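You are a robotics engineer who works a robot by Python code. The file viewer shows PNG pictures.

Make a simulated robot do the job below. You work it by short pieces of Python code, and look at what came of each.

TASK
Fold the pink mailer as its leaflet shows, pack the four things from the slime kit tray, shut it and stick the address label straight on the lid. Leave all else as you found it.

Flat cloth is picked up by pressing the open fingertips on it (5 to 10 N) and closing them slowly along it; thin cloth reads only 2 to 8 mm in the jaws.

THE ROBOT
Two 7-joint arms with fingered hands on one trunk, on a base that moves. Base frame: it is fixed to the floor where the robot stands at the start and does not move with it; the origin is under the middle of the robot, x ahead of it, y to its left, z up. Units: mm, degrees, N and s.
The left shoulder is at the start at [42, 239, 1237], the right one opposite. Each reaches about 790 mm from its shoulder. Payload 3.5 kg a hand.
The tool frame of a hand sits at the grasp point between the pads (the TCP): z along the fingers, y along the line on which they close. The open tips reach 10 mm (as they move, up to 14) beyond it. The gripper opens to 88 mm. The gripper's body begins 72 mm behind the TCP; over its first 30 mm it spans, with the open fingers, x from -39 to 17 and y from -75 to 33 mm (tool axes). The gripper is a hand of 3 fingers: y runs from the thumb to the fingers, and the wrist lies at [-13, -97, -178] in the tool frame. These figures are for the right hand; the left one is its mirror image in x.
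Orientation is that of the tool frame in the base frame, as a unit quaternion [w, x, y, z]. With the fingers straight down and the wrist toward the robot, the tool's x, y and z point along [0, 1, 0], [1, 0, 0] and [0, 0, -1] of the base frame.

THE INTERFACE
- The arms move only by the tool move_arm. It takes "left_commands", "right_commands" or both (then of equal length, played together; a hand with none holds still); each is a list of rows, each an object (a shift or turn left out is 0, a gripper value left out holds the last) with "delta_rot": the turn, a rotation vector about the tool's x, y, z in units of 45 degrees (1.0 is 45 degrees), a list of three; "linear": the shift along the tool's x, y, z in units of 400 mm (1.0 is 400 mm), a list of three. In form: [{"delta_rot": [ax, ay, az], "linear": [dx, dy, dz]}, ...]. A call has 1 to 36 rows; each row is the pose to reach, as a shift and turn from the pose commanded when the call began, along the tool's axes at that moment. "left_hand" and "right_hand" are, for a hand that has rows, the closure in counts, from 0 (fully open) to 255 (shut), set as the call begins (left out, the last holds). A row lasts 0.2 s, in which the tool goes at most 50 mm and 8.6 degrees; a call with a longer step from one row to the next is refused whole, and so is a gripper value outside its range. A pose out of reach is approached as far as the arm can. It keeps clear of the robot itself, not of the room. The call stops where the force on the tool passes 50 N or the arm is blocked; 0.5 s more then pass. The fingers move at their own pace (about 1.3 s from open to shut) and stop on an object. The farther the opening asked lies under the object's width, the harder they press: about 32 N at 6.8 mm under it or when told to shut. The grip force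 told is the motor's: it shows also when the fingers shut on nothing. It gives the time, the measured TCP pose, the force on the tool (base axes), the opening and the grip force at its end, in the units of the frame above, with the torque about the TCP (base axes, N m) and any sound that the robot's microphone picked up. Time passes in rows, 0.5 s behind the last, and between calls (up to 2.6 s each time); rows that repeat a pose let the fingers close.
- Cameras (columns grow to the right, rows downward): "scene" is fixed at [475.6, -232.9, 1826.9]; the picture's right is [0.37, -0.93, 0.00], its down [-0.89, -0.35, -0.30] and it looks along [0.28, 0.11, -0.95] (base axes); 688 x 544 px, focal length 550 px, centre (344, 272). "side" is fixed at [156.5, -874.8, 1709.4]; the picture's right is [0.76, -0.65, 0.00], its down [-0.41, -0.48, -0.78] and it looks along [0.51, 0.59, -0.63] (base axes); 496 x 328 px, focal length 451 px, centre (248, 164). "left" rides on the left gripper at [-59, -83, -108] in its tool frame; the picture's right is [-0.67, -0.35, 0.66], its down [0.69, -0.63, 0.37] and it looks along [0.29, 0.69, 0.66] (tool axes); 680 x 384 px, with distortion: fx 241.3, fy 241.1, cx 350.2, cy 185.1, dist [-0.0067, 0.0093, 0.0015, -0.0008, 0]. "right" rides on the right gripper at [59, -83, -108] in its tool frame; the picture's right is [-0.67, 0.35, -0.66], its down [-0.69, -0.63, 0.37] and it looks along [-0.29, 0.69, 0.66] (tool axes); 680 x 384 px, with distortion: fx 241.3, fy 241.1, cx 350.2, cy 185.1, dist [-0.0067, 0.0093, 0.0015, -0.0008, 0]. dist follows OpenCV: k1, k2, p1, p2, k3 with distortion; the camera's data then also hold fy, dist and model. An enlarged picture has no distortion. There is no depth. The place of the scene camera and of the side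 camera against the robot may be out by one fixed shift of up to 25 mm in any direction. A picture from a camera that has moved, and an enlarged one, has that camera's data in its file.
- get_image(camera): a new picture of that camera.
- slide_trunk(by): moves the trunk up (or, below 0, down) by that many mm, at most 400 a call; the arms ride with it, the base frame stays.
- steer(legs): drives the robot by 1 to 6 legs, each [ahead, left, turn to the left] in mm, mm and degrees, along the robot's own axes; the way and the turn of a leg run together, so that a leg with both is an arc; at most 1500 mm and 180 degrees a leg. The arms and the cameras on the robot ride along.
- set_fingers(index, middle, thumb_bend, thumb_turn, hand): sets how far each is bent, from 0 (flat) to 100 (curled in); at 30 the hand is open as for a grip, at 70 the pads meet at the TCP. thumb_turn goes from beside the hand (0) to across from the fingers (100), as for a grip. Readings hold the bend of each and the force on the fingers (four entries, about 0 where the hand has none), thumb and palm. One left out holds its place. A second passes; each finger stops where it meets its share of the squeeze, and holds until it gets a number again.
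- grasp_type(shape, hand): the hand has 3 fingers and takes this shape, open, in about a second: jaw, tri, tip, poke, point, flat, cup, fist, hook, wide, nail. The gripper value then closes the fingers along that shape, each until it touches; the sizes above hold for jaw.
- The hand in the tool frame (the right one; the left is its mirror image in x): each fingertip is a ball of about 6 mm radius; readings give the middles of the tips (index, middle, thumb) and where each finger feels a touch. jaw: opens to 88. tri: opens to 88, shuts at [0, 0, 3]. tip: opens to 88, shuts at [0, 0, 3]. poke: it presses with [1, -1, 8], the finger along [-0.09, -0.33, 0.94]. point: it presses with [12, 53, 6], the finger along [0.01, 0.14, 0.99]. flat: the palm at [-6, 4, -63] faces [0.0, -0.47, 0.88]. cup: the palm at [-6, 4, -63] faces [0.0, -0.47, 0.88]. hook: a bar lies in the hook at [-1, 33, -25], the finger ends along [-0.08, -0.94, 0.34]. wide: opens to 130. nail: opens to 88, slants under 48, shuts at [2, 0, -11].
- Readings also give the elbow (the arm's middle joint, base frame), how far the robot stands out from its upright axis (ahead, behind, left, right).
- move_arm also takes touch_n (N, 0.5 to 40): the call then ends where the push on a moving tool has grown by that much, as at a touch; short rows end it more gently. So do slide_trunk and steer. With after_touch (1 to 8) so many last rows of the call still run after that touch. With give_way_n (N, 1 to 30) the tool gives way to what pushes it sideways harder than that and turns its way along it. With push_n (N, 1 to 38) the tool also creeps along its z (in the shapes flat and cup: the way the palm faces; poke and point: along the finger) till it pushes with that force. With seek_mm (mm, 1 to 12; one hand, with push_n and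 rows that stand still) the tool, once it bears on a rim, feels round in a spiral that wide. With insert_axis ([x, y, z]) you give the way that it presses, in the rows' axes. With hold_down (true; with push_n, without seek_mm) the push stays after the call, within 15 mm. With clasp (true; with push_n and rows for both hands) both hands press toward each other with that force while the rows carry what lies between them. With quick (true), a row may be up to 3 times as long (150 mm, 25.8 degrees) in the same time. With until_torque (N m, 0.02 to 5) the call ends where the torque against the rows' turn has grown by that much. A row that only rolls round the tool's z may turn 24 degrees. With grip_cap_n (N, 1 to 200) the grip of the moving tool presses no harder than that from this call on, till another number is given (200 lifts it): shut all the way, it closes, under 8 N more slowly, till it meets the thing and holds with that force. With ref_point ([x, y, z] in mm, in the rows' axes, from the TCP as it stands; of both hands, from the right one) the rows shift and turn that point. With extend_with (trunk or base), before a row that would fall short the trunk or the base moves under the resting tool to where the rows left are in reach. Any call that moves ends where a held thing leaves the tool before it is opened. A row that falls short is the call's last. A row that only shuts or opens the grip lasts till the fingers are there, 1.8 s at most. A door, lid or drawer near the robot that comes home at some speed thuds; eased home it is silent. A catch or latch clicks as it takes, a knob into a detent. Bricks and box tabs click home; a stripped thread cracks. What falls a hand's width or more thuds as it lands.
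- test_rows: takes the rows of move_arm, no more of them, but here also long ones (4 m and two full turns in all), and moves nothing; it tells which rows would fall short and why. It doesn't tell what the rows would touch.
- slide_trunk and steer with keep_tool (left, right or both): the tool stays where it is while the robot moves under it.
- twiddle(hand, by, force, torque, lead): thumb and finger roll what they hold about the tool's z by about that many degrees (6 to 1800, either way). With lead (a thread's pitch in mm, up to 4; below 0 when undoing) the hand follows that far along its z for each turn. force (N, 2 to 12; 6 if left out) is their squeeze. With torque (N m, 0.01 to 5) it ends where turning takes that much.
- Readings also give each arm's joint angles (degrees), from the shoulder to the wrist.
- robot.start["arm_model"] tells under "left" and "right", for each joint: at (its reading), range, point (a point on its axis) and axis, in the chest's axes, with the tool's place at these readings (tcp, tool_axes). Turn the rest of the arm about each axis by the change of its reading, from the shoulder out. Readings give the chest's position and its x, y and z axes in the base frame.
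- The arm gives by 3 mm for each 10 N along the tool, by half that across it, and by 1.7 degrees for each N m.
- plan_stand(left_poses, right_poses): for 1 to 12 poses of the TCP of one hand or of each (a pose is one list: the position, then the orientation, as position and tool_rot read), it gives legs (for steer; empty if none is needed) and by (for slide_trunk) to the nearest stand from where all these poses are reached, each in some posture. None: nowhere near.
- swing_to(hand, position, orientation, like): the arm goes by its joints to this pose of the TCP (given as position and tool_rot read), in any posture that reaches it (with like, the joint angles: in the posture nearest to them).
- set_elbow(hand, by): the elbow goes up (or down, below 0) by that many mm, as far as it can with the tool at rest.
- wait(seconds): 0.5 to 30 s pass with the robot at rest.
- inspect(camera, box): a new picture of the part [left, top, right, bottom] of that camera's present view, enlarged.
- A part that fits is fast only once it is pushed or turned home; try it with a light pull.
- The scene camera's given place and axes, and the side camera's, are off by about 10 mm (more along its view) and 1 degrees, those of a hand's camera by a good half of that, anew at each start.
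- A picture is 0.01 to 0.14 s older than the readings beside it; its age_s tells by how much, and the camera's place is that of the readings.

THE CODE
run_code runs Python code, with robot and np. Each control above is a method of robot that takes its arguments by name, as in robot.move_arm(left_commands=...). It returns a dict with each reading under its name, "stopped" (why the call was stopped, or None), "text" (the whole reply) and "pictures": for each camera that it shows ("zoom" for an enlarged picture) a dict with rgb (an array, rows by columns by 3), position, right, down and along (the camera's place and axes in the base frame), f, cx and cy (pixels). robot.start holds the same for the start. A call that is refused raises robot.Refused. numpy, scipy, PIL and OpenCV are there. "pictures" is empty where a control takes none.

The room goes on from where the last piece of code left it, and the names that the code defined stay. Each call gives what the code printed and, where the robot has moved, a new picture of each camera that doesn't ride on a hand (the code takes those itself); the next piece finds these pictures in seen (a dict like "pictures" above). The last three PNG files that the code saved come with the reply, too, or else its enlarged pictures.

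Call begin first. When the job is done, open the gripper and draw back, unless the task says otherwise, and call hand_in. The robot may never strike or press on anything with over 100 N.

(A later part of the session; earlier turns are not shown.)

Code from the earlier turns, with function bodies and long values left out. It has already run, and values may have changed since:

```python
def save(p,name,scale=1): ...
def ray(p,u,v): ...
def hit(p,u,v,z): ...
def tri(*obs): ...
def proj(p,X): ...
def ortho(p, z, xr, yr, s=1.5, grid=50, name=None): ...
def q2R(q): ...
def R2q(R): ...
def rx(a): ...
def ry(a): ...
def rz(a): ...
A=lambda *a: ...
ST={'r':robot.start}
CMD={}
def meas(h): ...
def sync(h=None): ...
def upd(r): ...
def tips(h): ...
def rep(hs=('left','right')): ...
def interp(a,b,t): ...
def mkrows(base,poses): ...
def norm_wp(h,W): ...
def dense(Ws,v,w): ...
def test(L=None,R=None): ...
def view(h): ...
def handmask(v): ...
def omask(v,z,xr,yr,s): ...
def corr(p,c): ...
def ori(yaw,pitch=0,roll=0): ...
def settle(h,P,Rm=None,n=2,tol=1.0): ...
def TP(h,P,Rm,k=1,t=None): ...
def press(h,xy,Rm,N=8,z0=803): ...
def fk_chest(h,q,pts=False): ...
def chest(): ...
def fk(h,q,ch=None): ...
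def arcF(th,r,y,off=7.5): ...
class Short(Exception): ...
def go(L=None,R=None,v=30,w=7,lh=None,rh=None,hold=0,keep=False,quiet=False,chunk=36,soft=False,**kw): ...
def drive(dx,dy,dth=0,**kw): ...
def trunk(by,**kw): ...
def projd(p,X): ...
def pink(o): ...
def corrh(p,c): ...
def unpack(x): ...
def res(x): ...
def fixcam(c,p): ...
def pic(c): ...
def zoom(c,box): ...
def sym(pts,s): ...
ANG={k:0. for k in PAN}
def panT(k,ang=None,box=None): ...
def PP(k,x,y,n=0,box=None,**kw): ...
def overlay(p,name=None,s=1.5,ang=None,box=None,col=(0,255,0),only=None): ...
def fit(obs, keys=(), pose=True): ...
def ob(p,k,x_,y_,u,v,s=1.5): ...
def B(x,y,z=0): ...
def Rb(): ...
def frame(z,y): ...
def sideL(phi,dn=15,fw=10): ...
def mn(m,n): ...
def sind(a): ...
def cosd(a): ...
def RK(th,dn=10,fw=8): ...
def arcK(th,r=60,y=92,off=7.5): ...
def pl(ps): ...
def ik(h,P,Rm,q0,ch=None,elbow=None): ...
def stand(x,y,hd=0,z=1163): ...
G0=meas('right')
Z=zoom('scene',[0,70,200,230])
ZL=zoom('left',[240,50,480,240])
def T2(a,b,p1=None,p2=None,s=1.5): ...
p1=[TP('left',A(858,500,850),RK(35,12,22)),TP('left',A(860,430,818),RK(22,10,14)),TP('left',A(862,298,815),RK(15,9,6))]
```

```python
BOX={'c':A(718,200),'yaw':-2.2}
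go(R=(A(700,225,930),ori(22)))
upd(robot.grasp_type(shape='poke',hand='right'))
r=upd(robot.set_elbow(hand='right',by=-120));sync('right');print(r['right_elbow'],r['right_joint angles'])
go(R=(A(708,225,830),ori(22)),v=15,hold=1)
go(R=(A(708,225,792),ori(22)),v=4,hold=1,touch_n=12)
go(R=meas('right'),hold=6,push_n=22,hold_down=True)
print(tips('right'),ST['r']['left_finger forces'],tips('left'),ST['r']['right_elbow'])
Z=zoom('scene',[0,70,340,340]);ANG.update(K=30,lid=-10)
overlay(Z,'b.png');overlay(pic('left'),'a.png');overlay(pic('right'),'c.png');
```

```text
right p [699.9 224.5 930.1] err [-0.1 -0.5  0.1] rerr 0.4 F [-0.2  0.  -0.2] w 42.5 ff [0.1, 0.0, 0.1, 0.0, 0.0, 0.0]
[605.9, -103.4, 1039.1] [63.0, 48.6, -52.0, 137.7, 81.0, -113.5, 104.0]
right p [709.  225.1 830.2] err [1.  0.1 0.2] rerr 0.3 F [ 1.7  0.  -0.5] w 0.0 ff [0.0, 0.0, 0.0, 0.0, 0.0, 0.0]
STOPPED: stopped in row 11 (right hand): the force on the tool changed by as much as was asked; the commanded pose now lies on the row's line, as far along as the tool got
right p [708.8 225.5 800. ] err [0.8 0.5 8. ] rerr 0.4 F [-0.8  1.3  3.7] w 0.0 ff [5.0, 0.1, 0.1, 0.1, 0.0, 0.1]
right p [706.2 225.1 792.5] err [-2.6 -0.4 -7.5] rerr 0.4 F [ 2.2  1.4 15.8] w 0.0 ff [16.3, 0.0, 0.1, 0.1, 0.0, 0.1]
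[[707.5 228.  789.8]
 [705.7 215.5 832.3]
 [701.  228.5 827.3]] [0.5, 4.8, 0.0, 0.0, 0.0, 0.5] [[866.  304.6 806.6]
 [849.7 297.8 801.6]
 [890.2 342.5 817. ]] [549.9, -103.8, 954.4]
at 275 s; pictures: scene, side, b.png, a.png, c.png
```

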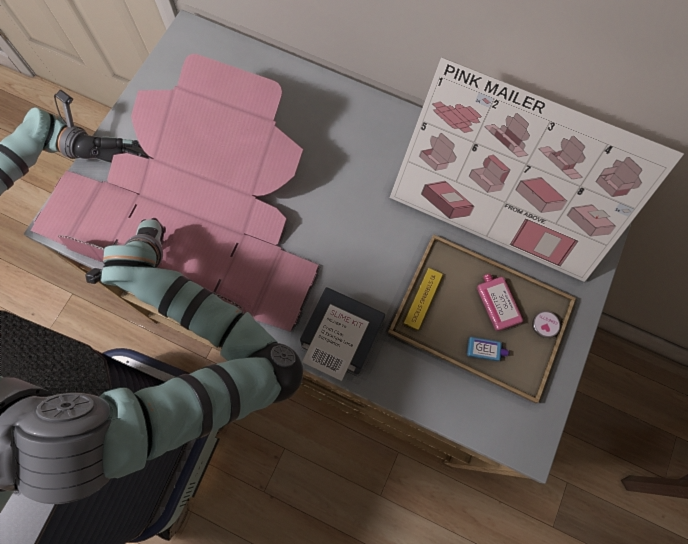

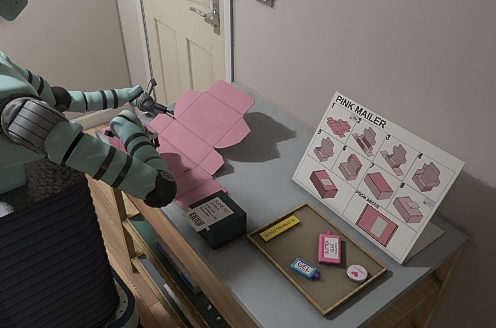

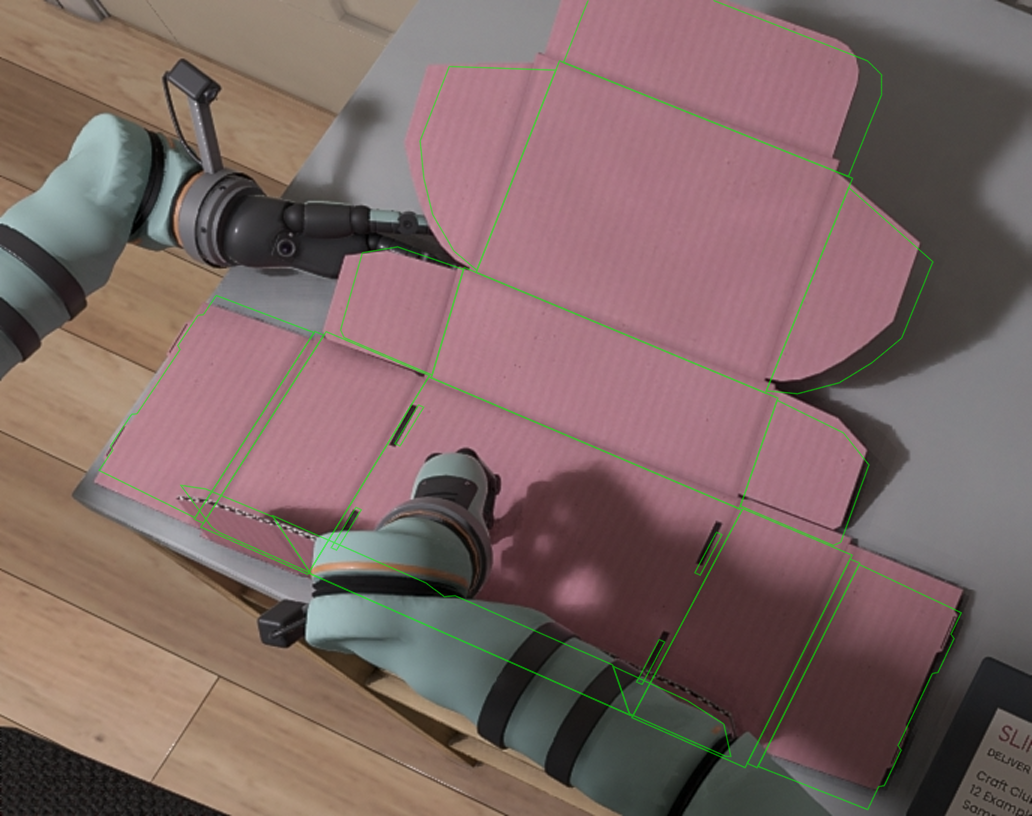

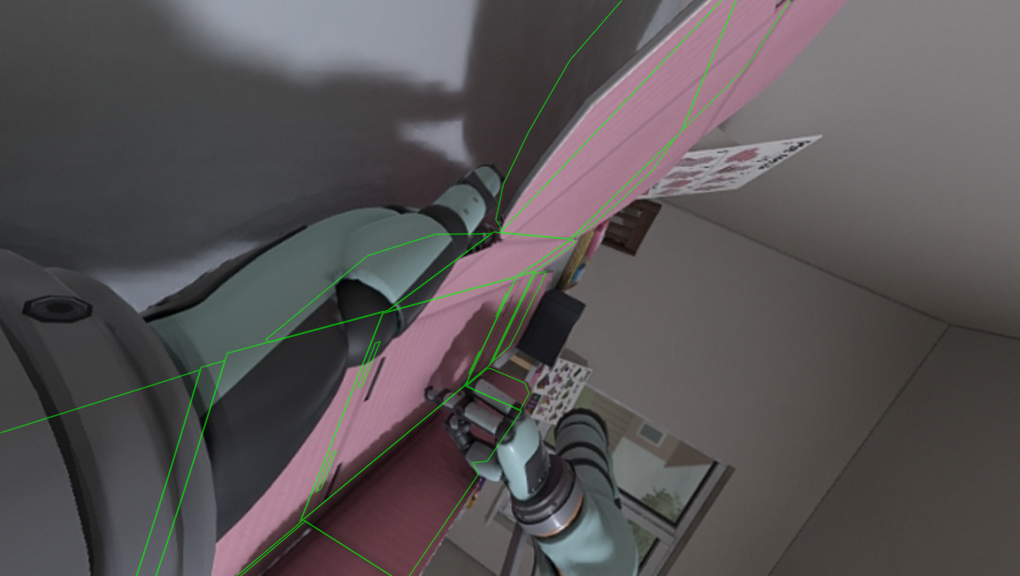

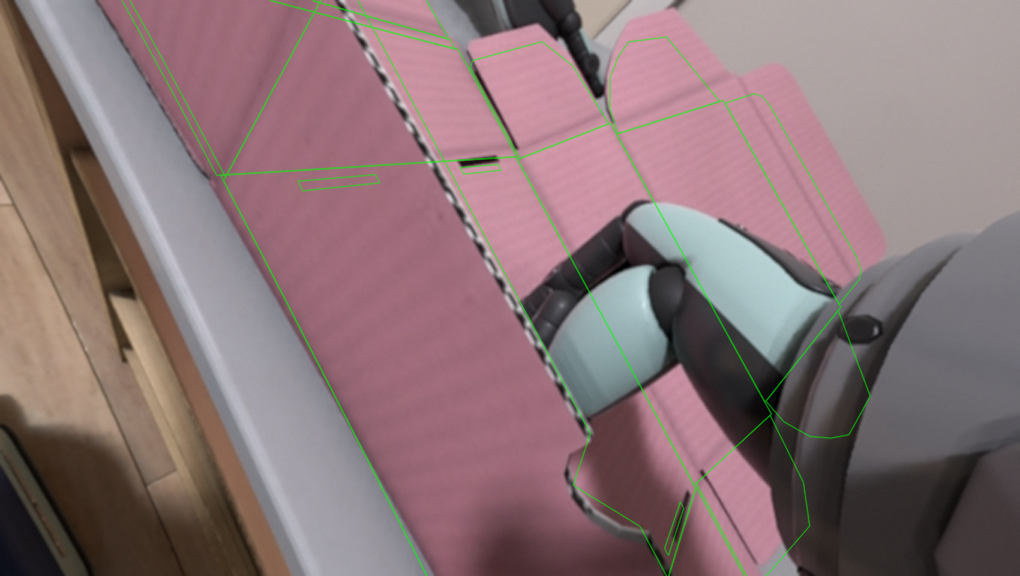

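```python
BOX={'c':A(719,203),'yaw':-0.6}
go(R=meas('right'),hold=5,push_n=24,hold_down=True)
tK=[8.3,70.8,-1.8]
def RK(th,dn=10,fw=5): return mn(Rb()@rz(fw)@A(0,-cosd(dn),-sind(dn)),Rb()@A(-sind(th),0,cosd(th)))
def angK(P):
    d=Rb().T@(P-B(77,0,1));r=np.hypot(d[0],d[2]);return np.degrees(np.arctan2(d[2],d[0])+np.arcsin(7.5/r)),r,d[1]
for ths in ([45,60],[75,90,100]):
    go(L=[TP('left',arcK(t,56,90),RK(t-10),t=tK) for t in ths],v=5,w=4,hold=2,keep=True)
    print(angK(tips('left')[1]),angK(tips('left')[0]),ST['r']['left_mean force'],ST['r']['right_mean force'],tips('right')[0])
Z=zoom('scene',[0,70,340,340]);ANG.update(K=92,lid=0)
overlay(Z,'b.png');overlay(pic('left'),'a.png');overlay(zoom('side',[85,40,295,220]),'c.png',2);
```

```text
right p [707.  222.6 791.7] err [ 0.8 -2.5 -0.8] rerr 0.3 F [ 5.   4.5 22. ] w 0.0 ff [21.6, 0.0, 0.2, 0.1, 0.0, 0.0]
left p [796.6 335.8 866.8] err [ 0.1  1.  -2.9] rerr 1.2 F [ 5.1  2.4 -2.2] w 31.7 ff [0.8, 4.4, 0.1, 0.0, 0.0, 0.0]
(np.float64(61.588411233569126), np.float64(55.53357183873258), np.float64(93.1414304115773)) (np.float64(58.876154407852304), np.float64(70.1624009418835), np.float64(97.39057916843218)) [5.09, 2.06, -1.92] [1.81, 1.89, 24.92] [703.7 224.3 789.6]
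left p [740.3 339.1 852.9] err [-3.1  0.2 -0.2] rerr 0.8 F [3.3 0.2 0.7] w 32.1 ff [0.1, 3.6, 0.0, 0.1, 0.1, 0.1]
(np.float64(107.13546574603886), np.float64(58.190442790997594), np.float64(92.5378872650578)) (np.float64(103.43365021373837), np.float64(71.93326671389747), np.float64(93.82242601027524)) [3.53, 1.0, 0.5] [-3.32, 0.29, 24.92] [703.1 225.1 788.7]
at 282 s; pictures: scene, side, b.png, a.png, c.png
```

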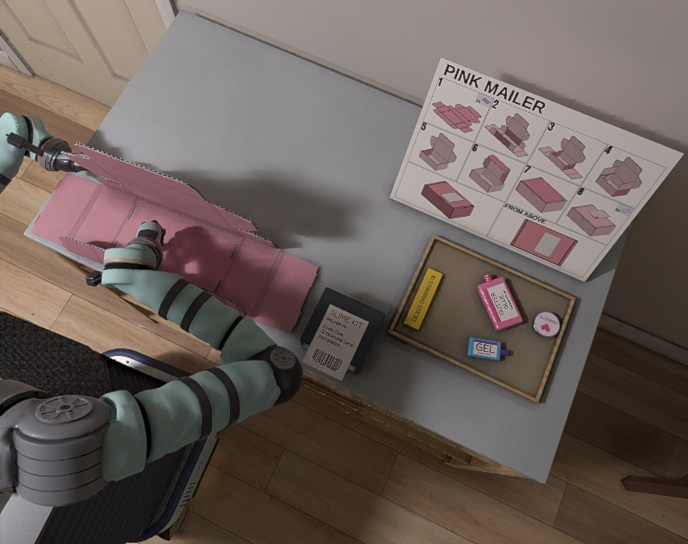

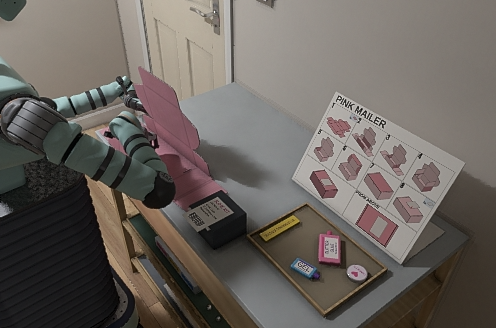

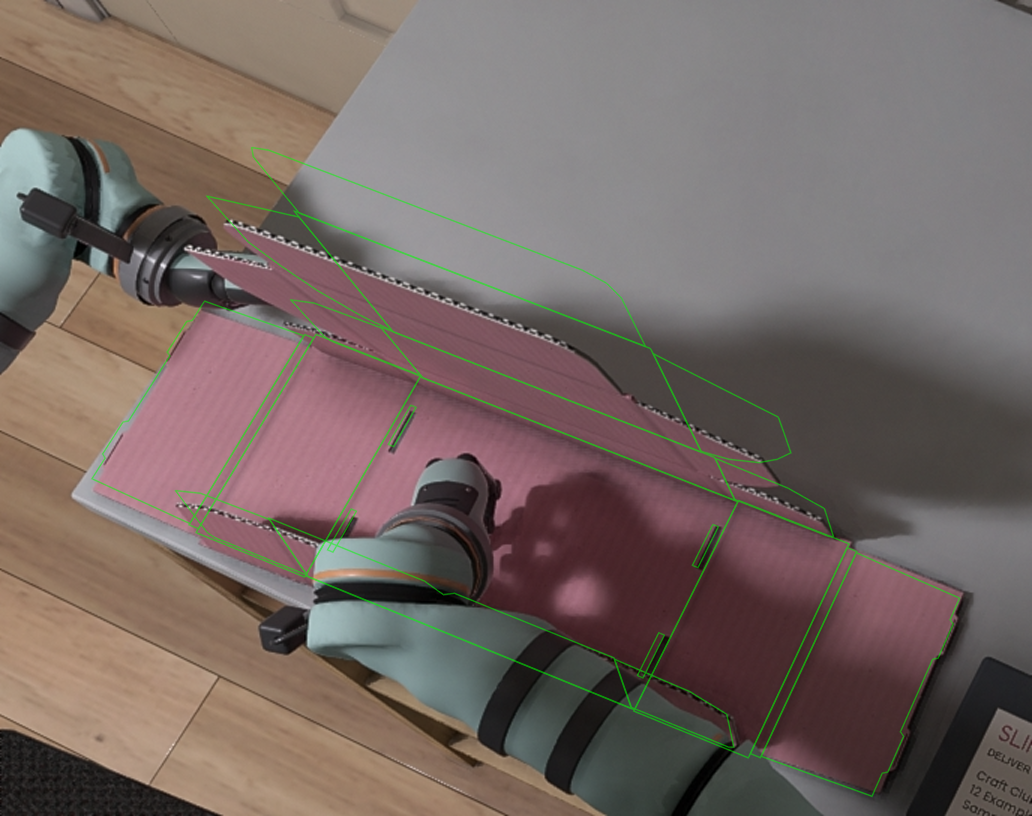

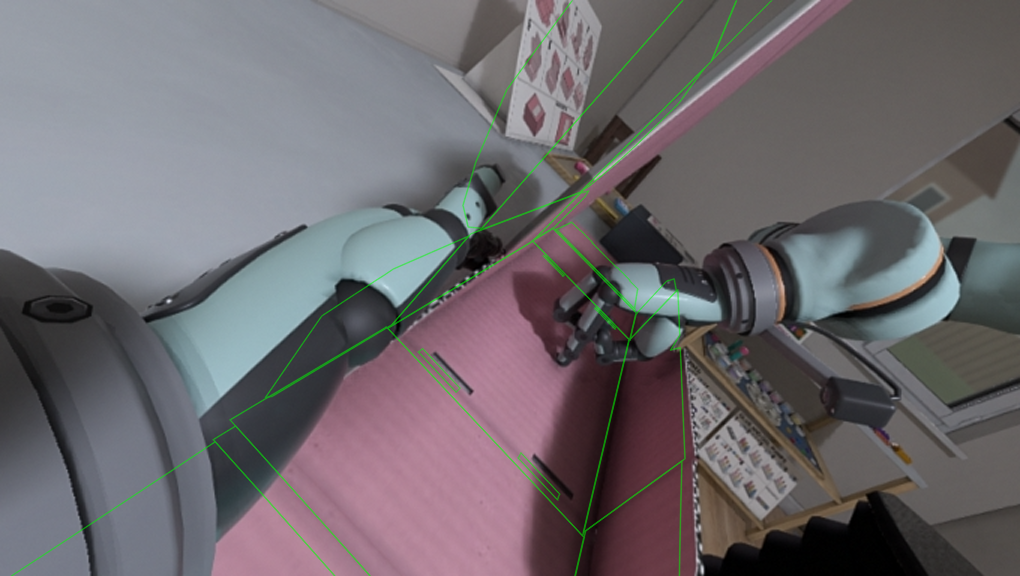

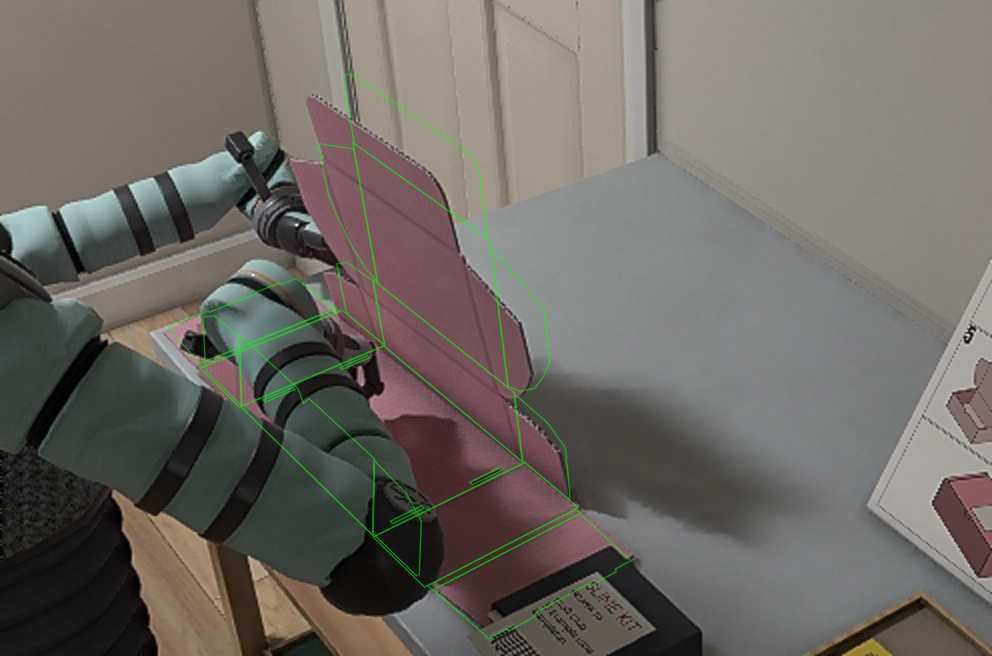

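```python
BOX={'c':A(717,201),'yaw':0.2}
for ths in ([110],[120]):
    go(L=[TP('left',arcK(t,56,90),RK(t-15,12),t=tK) for t in ths],v=4,w=4,hold=2,keep=True)
    print(angK(tips('left')[1]),ST['r']['left_mean force'],ST['r']['right_mean force'],tips('right')[0])
ANG.update(K=125,lid=0)
overlay(zoom('scene',[0,70,340,340]),'b.png');overlay(pic('left'),'a.png');overlay(zoom('side',[85,40,295,220]),'c.png',2);
```

```text
left p [728.4 338.5 849.3] err [-0.8  1.  -0.1] rerr 0.7 F [3.2 1.3 0.4] w 31.8 ff [0.1, 3.4, 0.0, 0.0, 0.0, 0.1]
(np.float64(114.53167549961512), np.float64(57.738070247799165), np.float64(94.1312149476645)) [3.72, 1.04, 0.76] [-3.17, -0.37, 25.0] [703.2 225.2 788.7]
left p [720.1 340.4 837.7] err [ 0.3  1.3 -0.8] rerr 1.0 F [3.8 2.4 1.4] w 32.2 ff [0.0, 3.9, 0.0, 0.0, 0.0, 0.0]
(np.float64(124.01028346521431), np.float64(56.31260500869505), np.float64(94.6590374778426)) [3.89, 1.65, 0.92] [-3.06, 0.05, 25.0] [703.1 225.2 788.7]
at 285 s; pictures: scene, side, b.png, a.png, c.png
```

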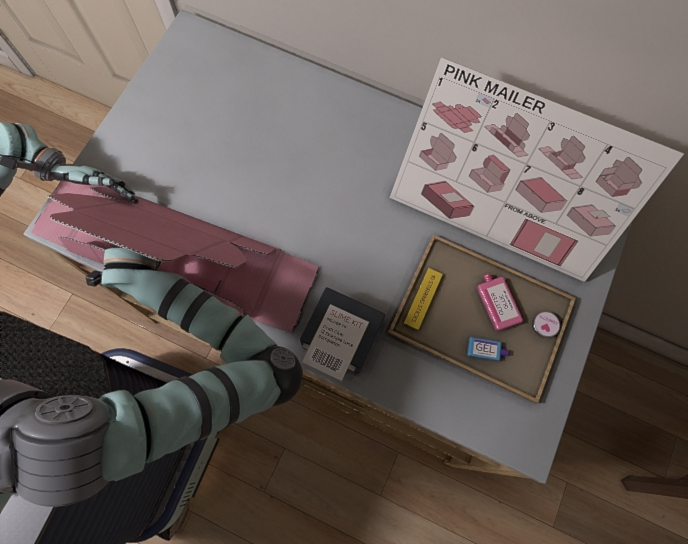

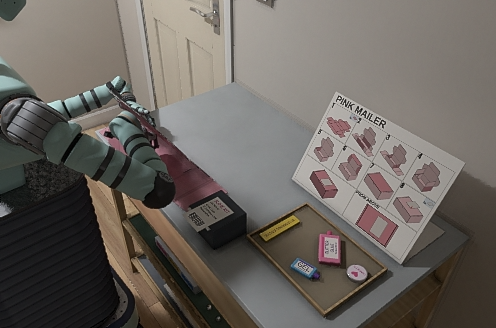

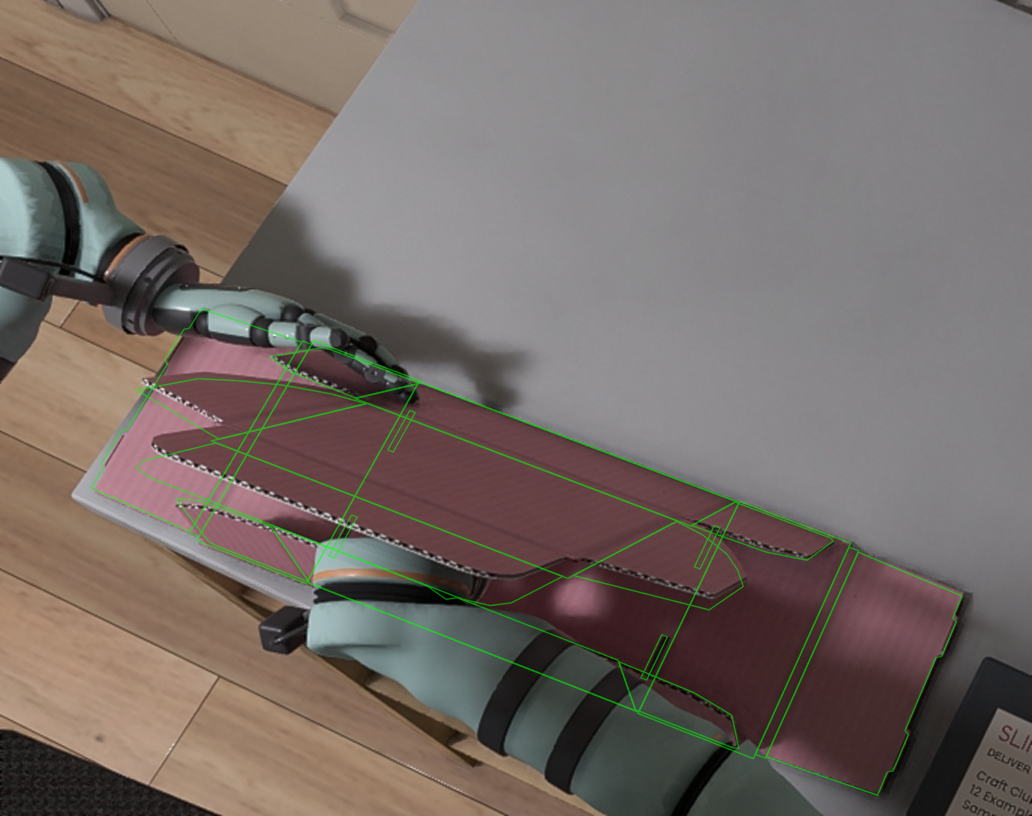

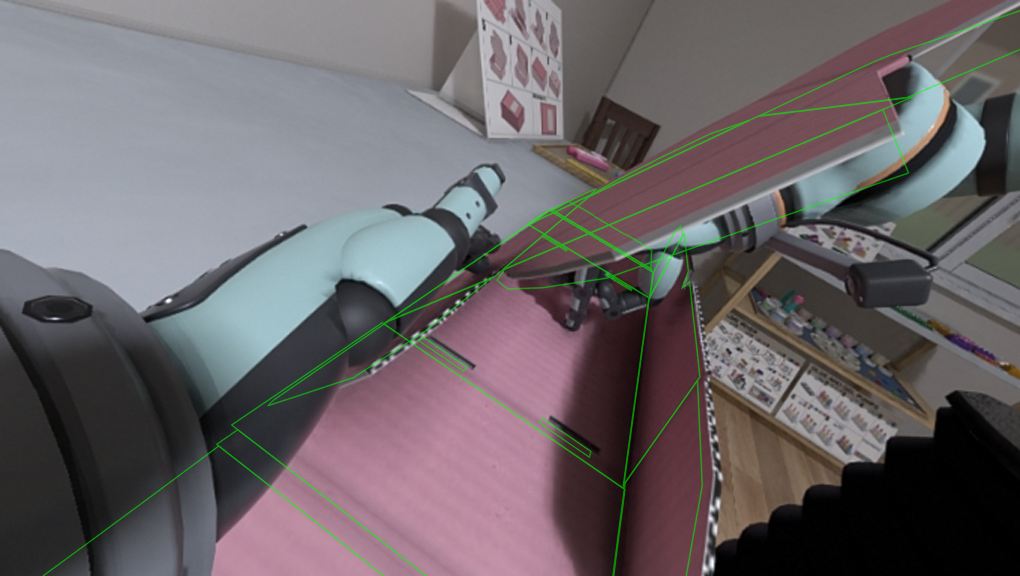

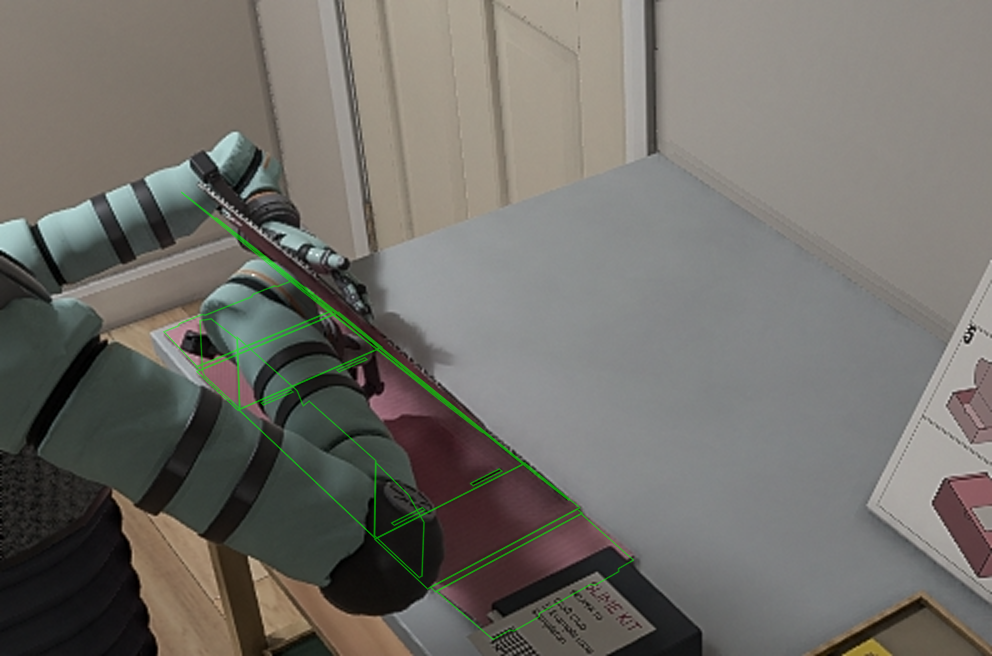

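```python
go(L=[TP('left',arcK(125,56,90),RK(108,12),t=tK)],v=4,w=4,hold=2,keep=True)
print(angK(tips('left')[1]),ST['r']['left_mean force'],ST['r']['right_mean force'])
go(L=[TP('left',arcK(t,56,90),RK(t-15,12),t=tK) for t in (110,95,80,68)],v=5,w=4,hold=2,keep=True)
print(angK(tips('left')[1]),ST['r']['left_mean force'])
ANG.update(K=90,lid=0)
Z=zoom('scene',[0,70,340,340]);overlay(Z,'b.png');overlay(pic('left'),'a.png');ZS=zoom('side',[85,40,295,220]);overlay(ZS,'c.png',2);
```

```text
left p [715.4 340.7 835.2] err [-0.1  1.1  1.2] rerr 1.0 F [5.6 2.6 2.1] w 32.2 ff [0.0, 5.1, 0.0, 0.1, 0.1, 0.0]
(np.float64(125.45137247146725), np.float64(58.987366228229234), np.float64(92.89553147739589)) [5.38, 2.66, 2.97] [-3.62, -0.01, 25.32]
left p [784.  333.1 872.2] err [-0.2  0.6 -1.6] rerr 0.5 F [0.  0.7 0.1] w 32.2 ff [0.0, 0.1, 0.0, 0.0, 0.0, 0.0]
(np.float64(77.10616977193955), np.float64(57.51437825119421), np.float64(93.03674768674799)) [-0.06, -0.06, -0.1]
at 291 s; pictures: scene, side, b.png, a.png, c.png
```

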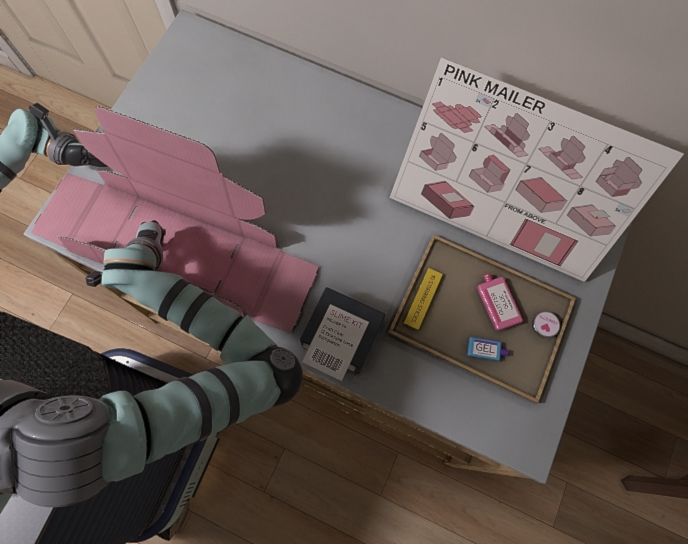

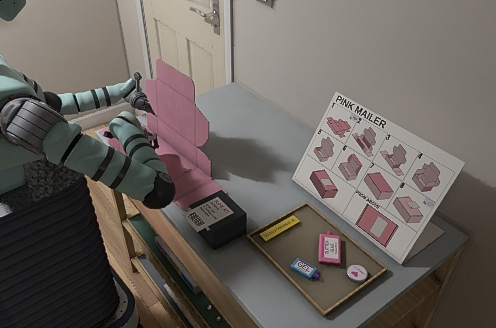

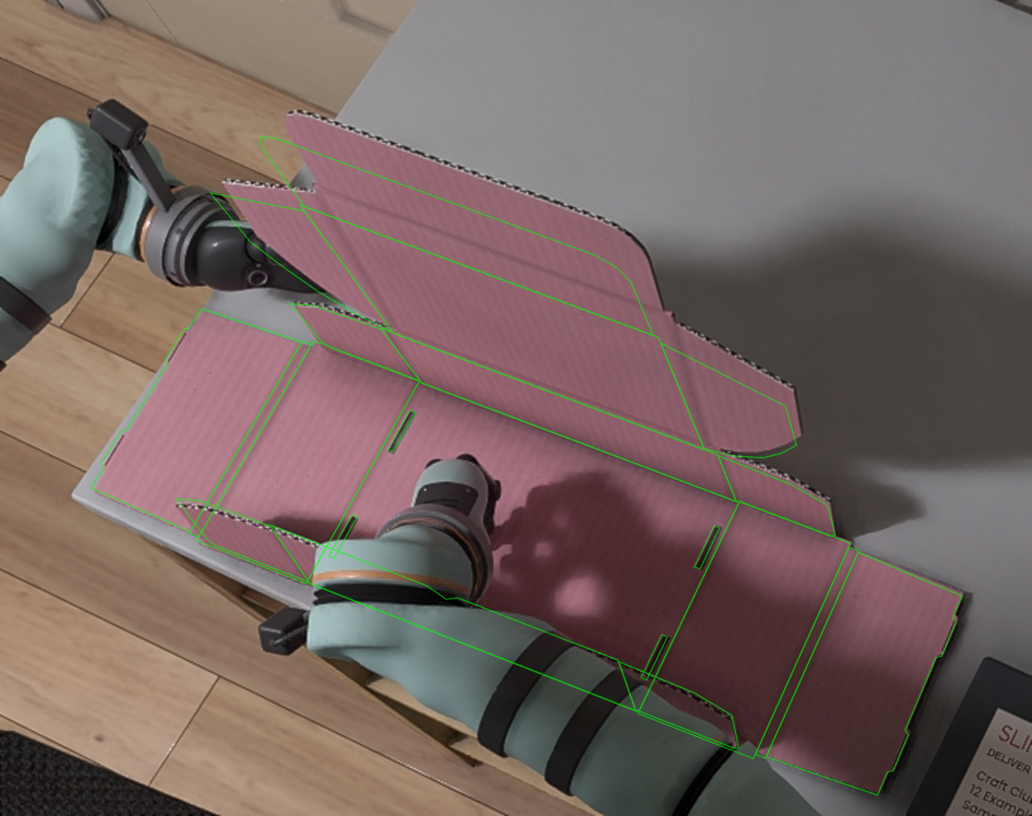

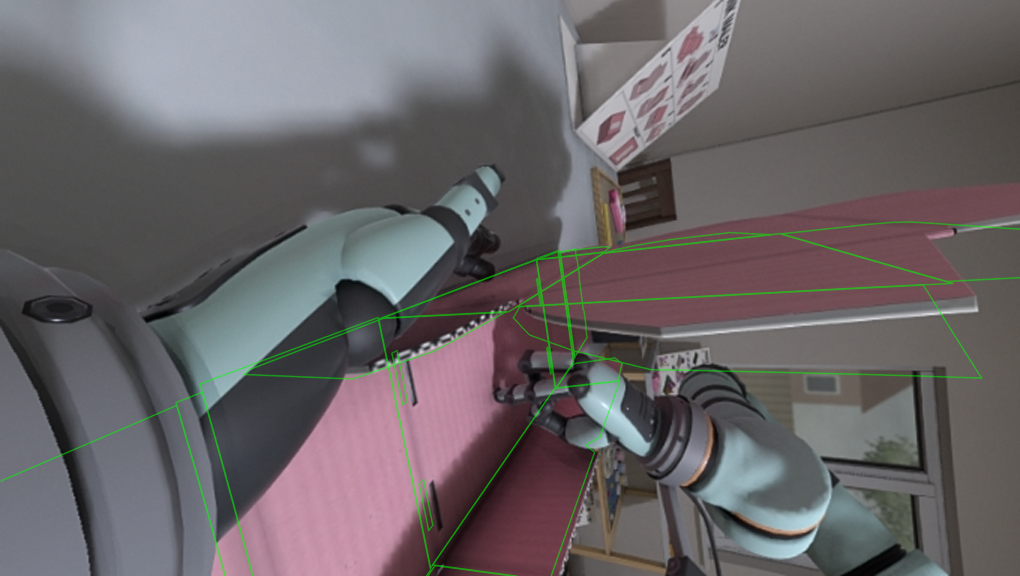

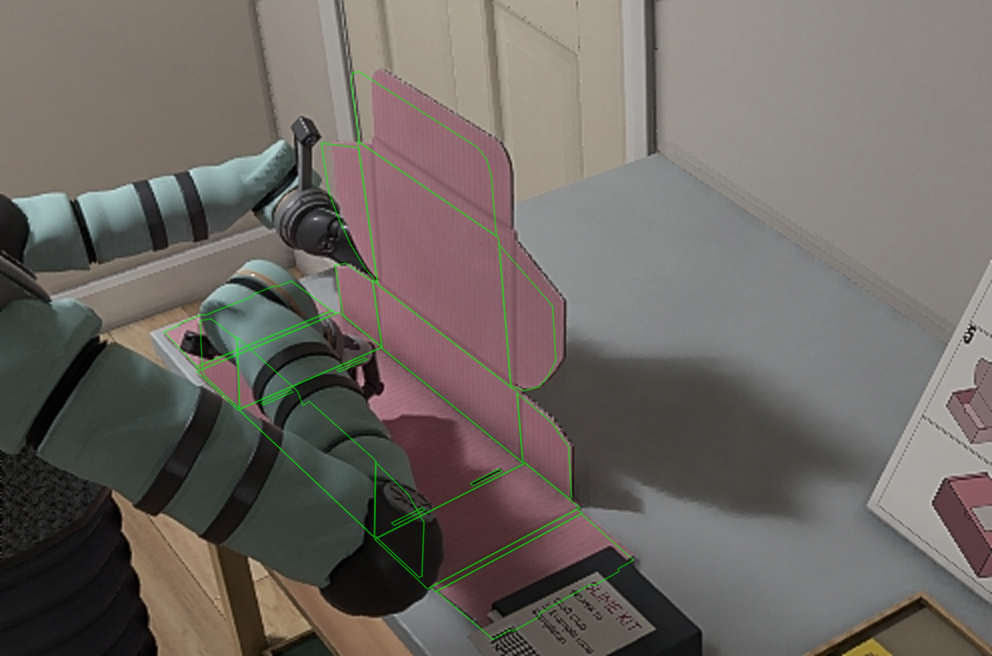

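```python
ANG.update(K=88,lid=-3.5)
def earP(fb,s_,al,r=52,z=38,off=7.5):
    # fb=+1 back, -1 front ; s_=+1 left
    return B(fb*(77-r*sind(al)+off*cosd(al)),s_*(116+r*cosd(al)+off*sind(al)),z)
def earA(fb,s_,P):
    d=Rb().T@(P-B(fb*77,s_*116,0));r=np.hypot(d[0],d[1]);return round(np.degrees(np.arctan2(-fb*d[0],s_*d[1])+np.arcsin(7.5/r)),1),round(r),round(d[2])
RE=RK(90,16,8)
tK=ST['r']['left_fingertips'][1];print(tK)
go(L=[TP('left',B(105,130,50),RK(70,14,6)),TP('left',B(100,168,36),RK(85,16,6))],v=10,hold=1)
go(L=[TP('left',earP(1,1,a,52,33),RE) for a in (0,20,40,60,80,100)],v=6,hold=2)
print(earA(1,1,tips('left')[1]),earA(1,1,tips('left')[0]),ST['r']['left_mean force'])
go(L=[TP('left',earP(1,1,a,52,33),RE) for a in (116,)],v=4,hold=2,keep=True)
print(earA(1,1,tips('left')[1]),earA(1,1,tips('left')[0]),ST['r']['left_mean force'])
ANG.update(KL=116);overlay(zoom('scene',[20,100,260,300]),'a.png')
go(L=[TP('left',earP(1,1,a,52,33),RE) for a in (100,80)]+[TP('left',B(35,170,40),RE)],v=6,hold=2,keep=True)
ANG.update(KL=85)
Z=zoom('scene',[20,100,260,300]);overlay(Z,'b.png');PL=pic('left');overlay(PL,'c.png');
```

```text
[7.7, 61.5, 2.6]
left p [773.7 408.9 836.3] err [-0.7  0.  -1.5] rerr 0.4 F [0.5 0.2 0.3] w 32.2 ff [0.0, 0.1, 0.0, 0.0, 0.2, 0.0]
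left p [695.9 353.4 830.4] err [-0.9 -1.  -0.9] rerr 0.3 F [0.7 0.3 0.1] w 32.2 ff [0.9, 0.0, 0.0, 0.1, 0.0, 0.0]
(np.float64(100.7), 53, 32) (np.float64(102.7), 46, 47) [0.09, 1.75, 0.39]
left p [699.1 337.9 830.2] err [-0.3 -2.1 -1.1] rerr 0.2 F [-0.2  1.3 -0.6] w 32.2 ff [0.9, 0.0, 0.0, 0.0, 0.0, 0.1]
(np.float64(117.8), 53, 32) (np.float64(122.2), 47, 46) [0.05, 0.89, 0.5]
left p [705.3 411.1 839.5] err [-1.8  1.1  1.2] rerr 0.3 F [-0.4  0.9  0. ] w 32.2 ff [0.0, 0.1, 0.0, 0.0, 0.0, 0.0]
at 303 s; pictures: scene, side, a.png, b.png, c.png
```

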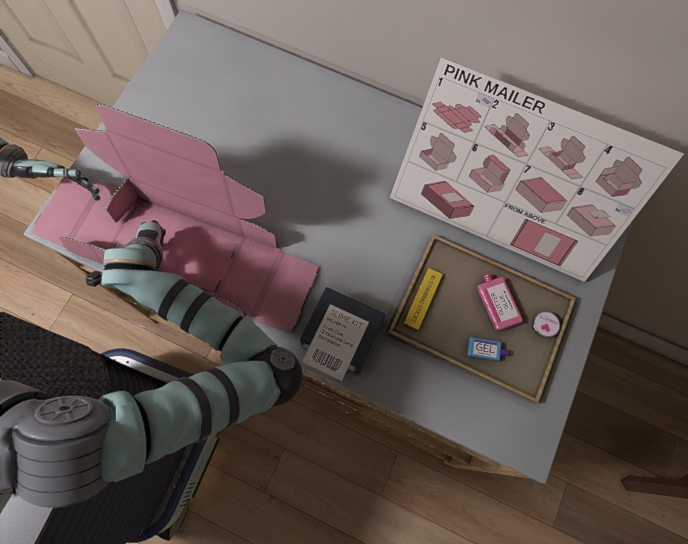

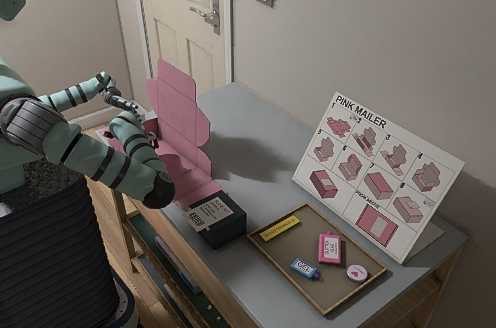

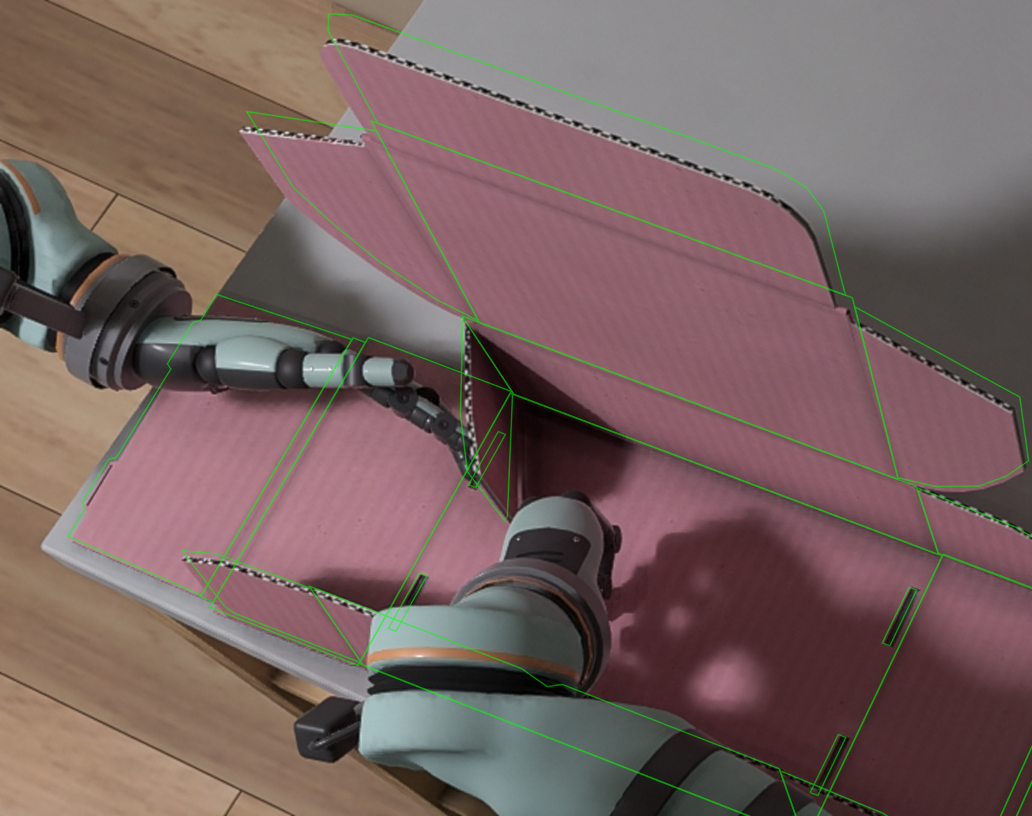

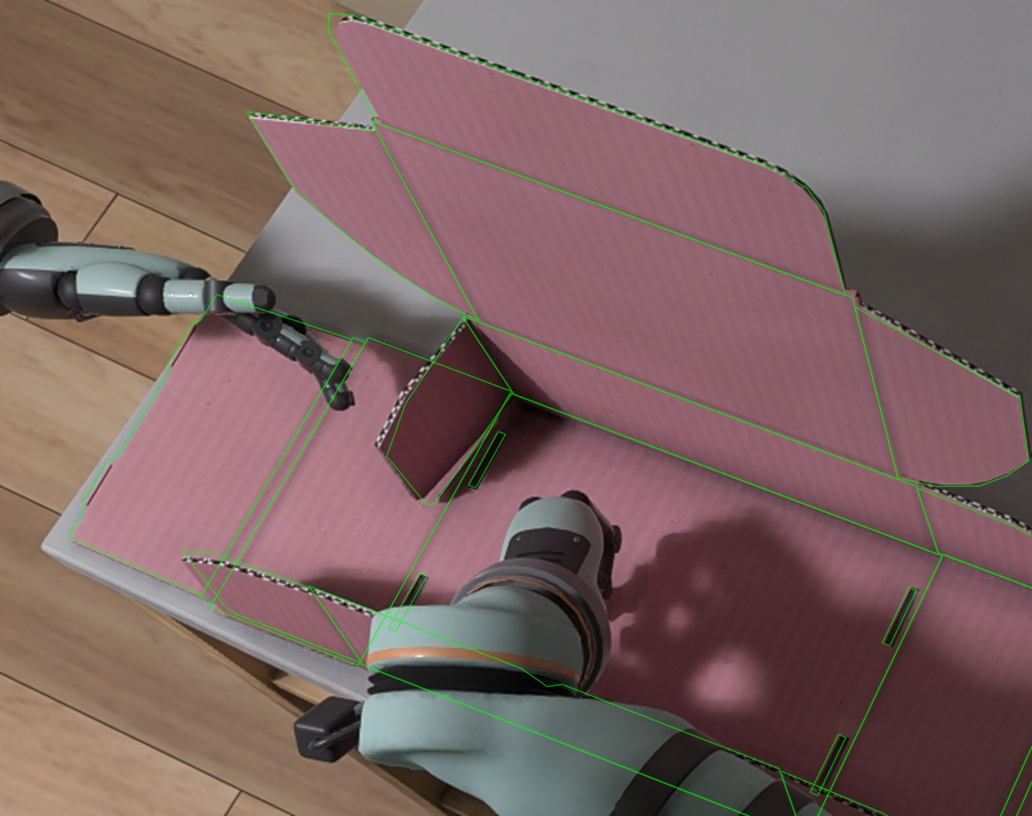

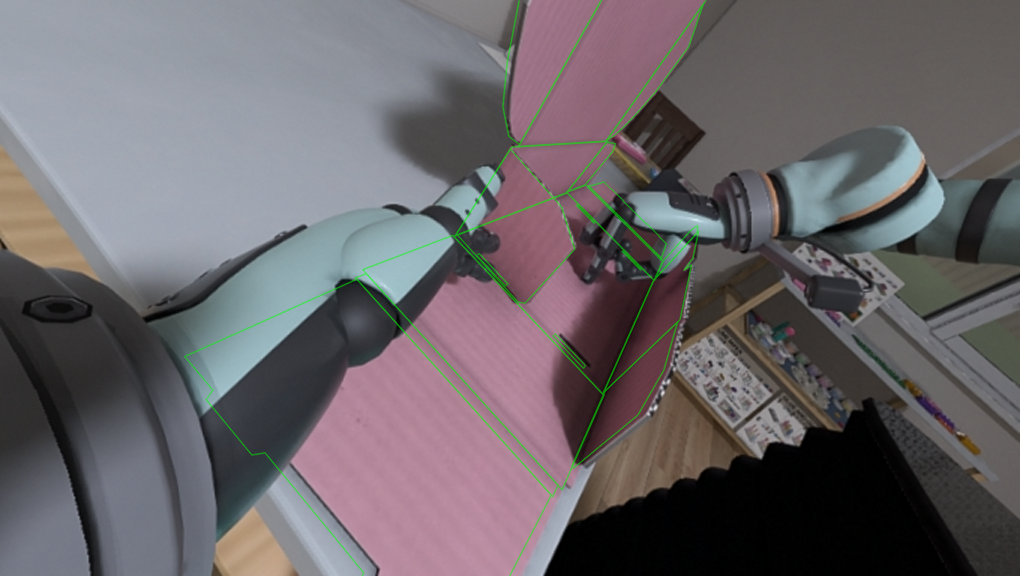

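```python
ANG.update(KL=82,F=97)
go(L=[TP('left',B(20,240,60),RE)],v=15,quiet=True)
upd(robot.set_fingers(hand='left',index=8,middle=5));print(ST['r']['left_fingertips'])
RF=ori(-72,5)
pp=[TP('left',B(-40,250,70),ori(-72,10,-30)),TP('left',B(-100,235,45),RF),TP('left',B(-100,168,36),RF)]
pe=[TP('left',earP(-1,1,a,52,33),RF) for a in (0,20,40,60,80,100,116)]
test(L=pp+pe)
```

```text
[[-8.4, 73.8, -11.9], [8.6, 83.4, -10.8], [-34.0, 46.8, -39.7]]
every row is in reach
left fingertips at the last pose, as now bent (base frame): [[672.0, 304.0, 812.0], [691.0, 298.0, 812.0], [638.0, 322.0, 836.0]]
at 305 s; pictures: scene, side
```

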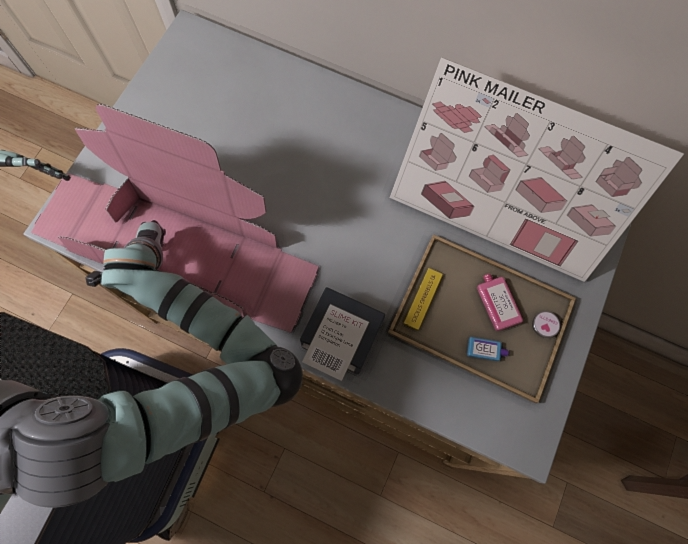

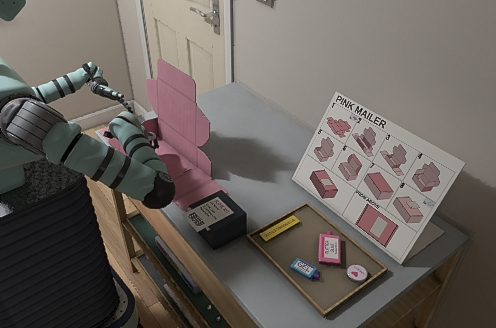

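```python
pe=[TP('left',earP(-1,1,a,54,33),ori(-72-a*0.18,5)) for a in (0,20,40,60,80,100,112)]
test(L=pp+pe)
go(L=pp,v=15,hold=1)
go(L=pe[:5],v=6,hold=2)
print(earA(-1,1,tips('left')[1]),earA(-1,1,tips('left')[0]),ST['r']['left_mean force'])
go(L=pe[5:],v=5,hold=2,keep=True)
print(earA(-1,1,tips('left')[1]),earA(-1,1,tips('left')[0]),ST['r']['left_mean force'])
ANG.update(FL=116,F=91);overlay(zoom('scene',[20,130,220,300]),'a.png')
go(L=[pe[5],pe[4],TP('left',B(-35,175,40),ori(-85,5))],v=6,hold=2,keep=True)
ANG.update(FL=85)
Z=zoom('scene',[20,130,220,300]);overlay(Z,'b.png');PL=pic('left');overlay(PL,'c.png');
```

```text
every row is in reach
left fingertips at the last pose, as now bent (base frame): [[677.0, 313.0, 812.0], [694.0, 301.0, 812.0], [652.0, 342.0, 836.0]]
left p [583.2 442.7 795.9] err [ 0.3 -1.4 -1.1] rerr 0.2 F [-0.4 -0.1  1. ] w 30.4 ff [0.1, 0.0, 0.0, 0.0, 0.1, 0.1]
left p [676.4 418.3 794.8] err [-1.3  3.2  0.8] rerr 1.9 F [-11.6   9.5   2.4] w 29.1 ff [0.0, 14.5, 0.0, 0.0, 0.0, 0.0]
(np.float64(70.8), 43, 34) (np.float64(53.7), 42, 33) [-12.78, 10.92, 3.37]
left p [687.  394.2 796.9] err [-0.   8.2  2.9] rerr 2.6 F [-8.9 23.   8.8] w 29.4 ff [0.0, 38.4, 0.1, 0.0, 0.0, 0.0]
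(np.float64(99.9), 41, 38) (np.float64(89.0), 34, 37) [-9.63, 23.16, 9.28]
left p [679.5 453.8 801.5] err [3.2 0.3 0.1] rerr 0.3 F [ 0.1  0.6 -0.1] w 30.3 ff [0.1, 0.2, 0.0, 0.0, 0.0, 0.0]
at 320 s; pictures: scene, side, a.png, b.png, c.png
```

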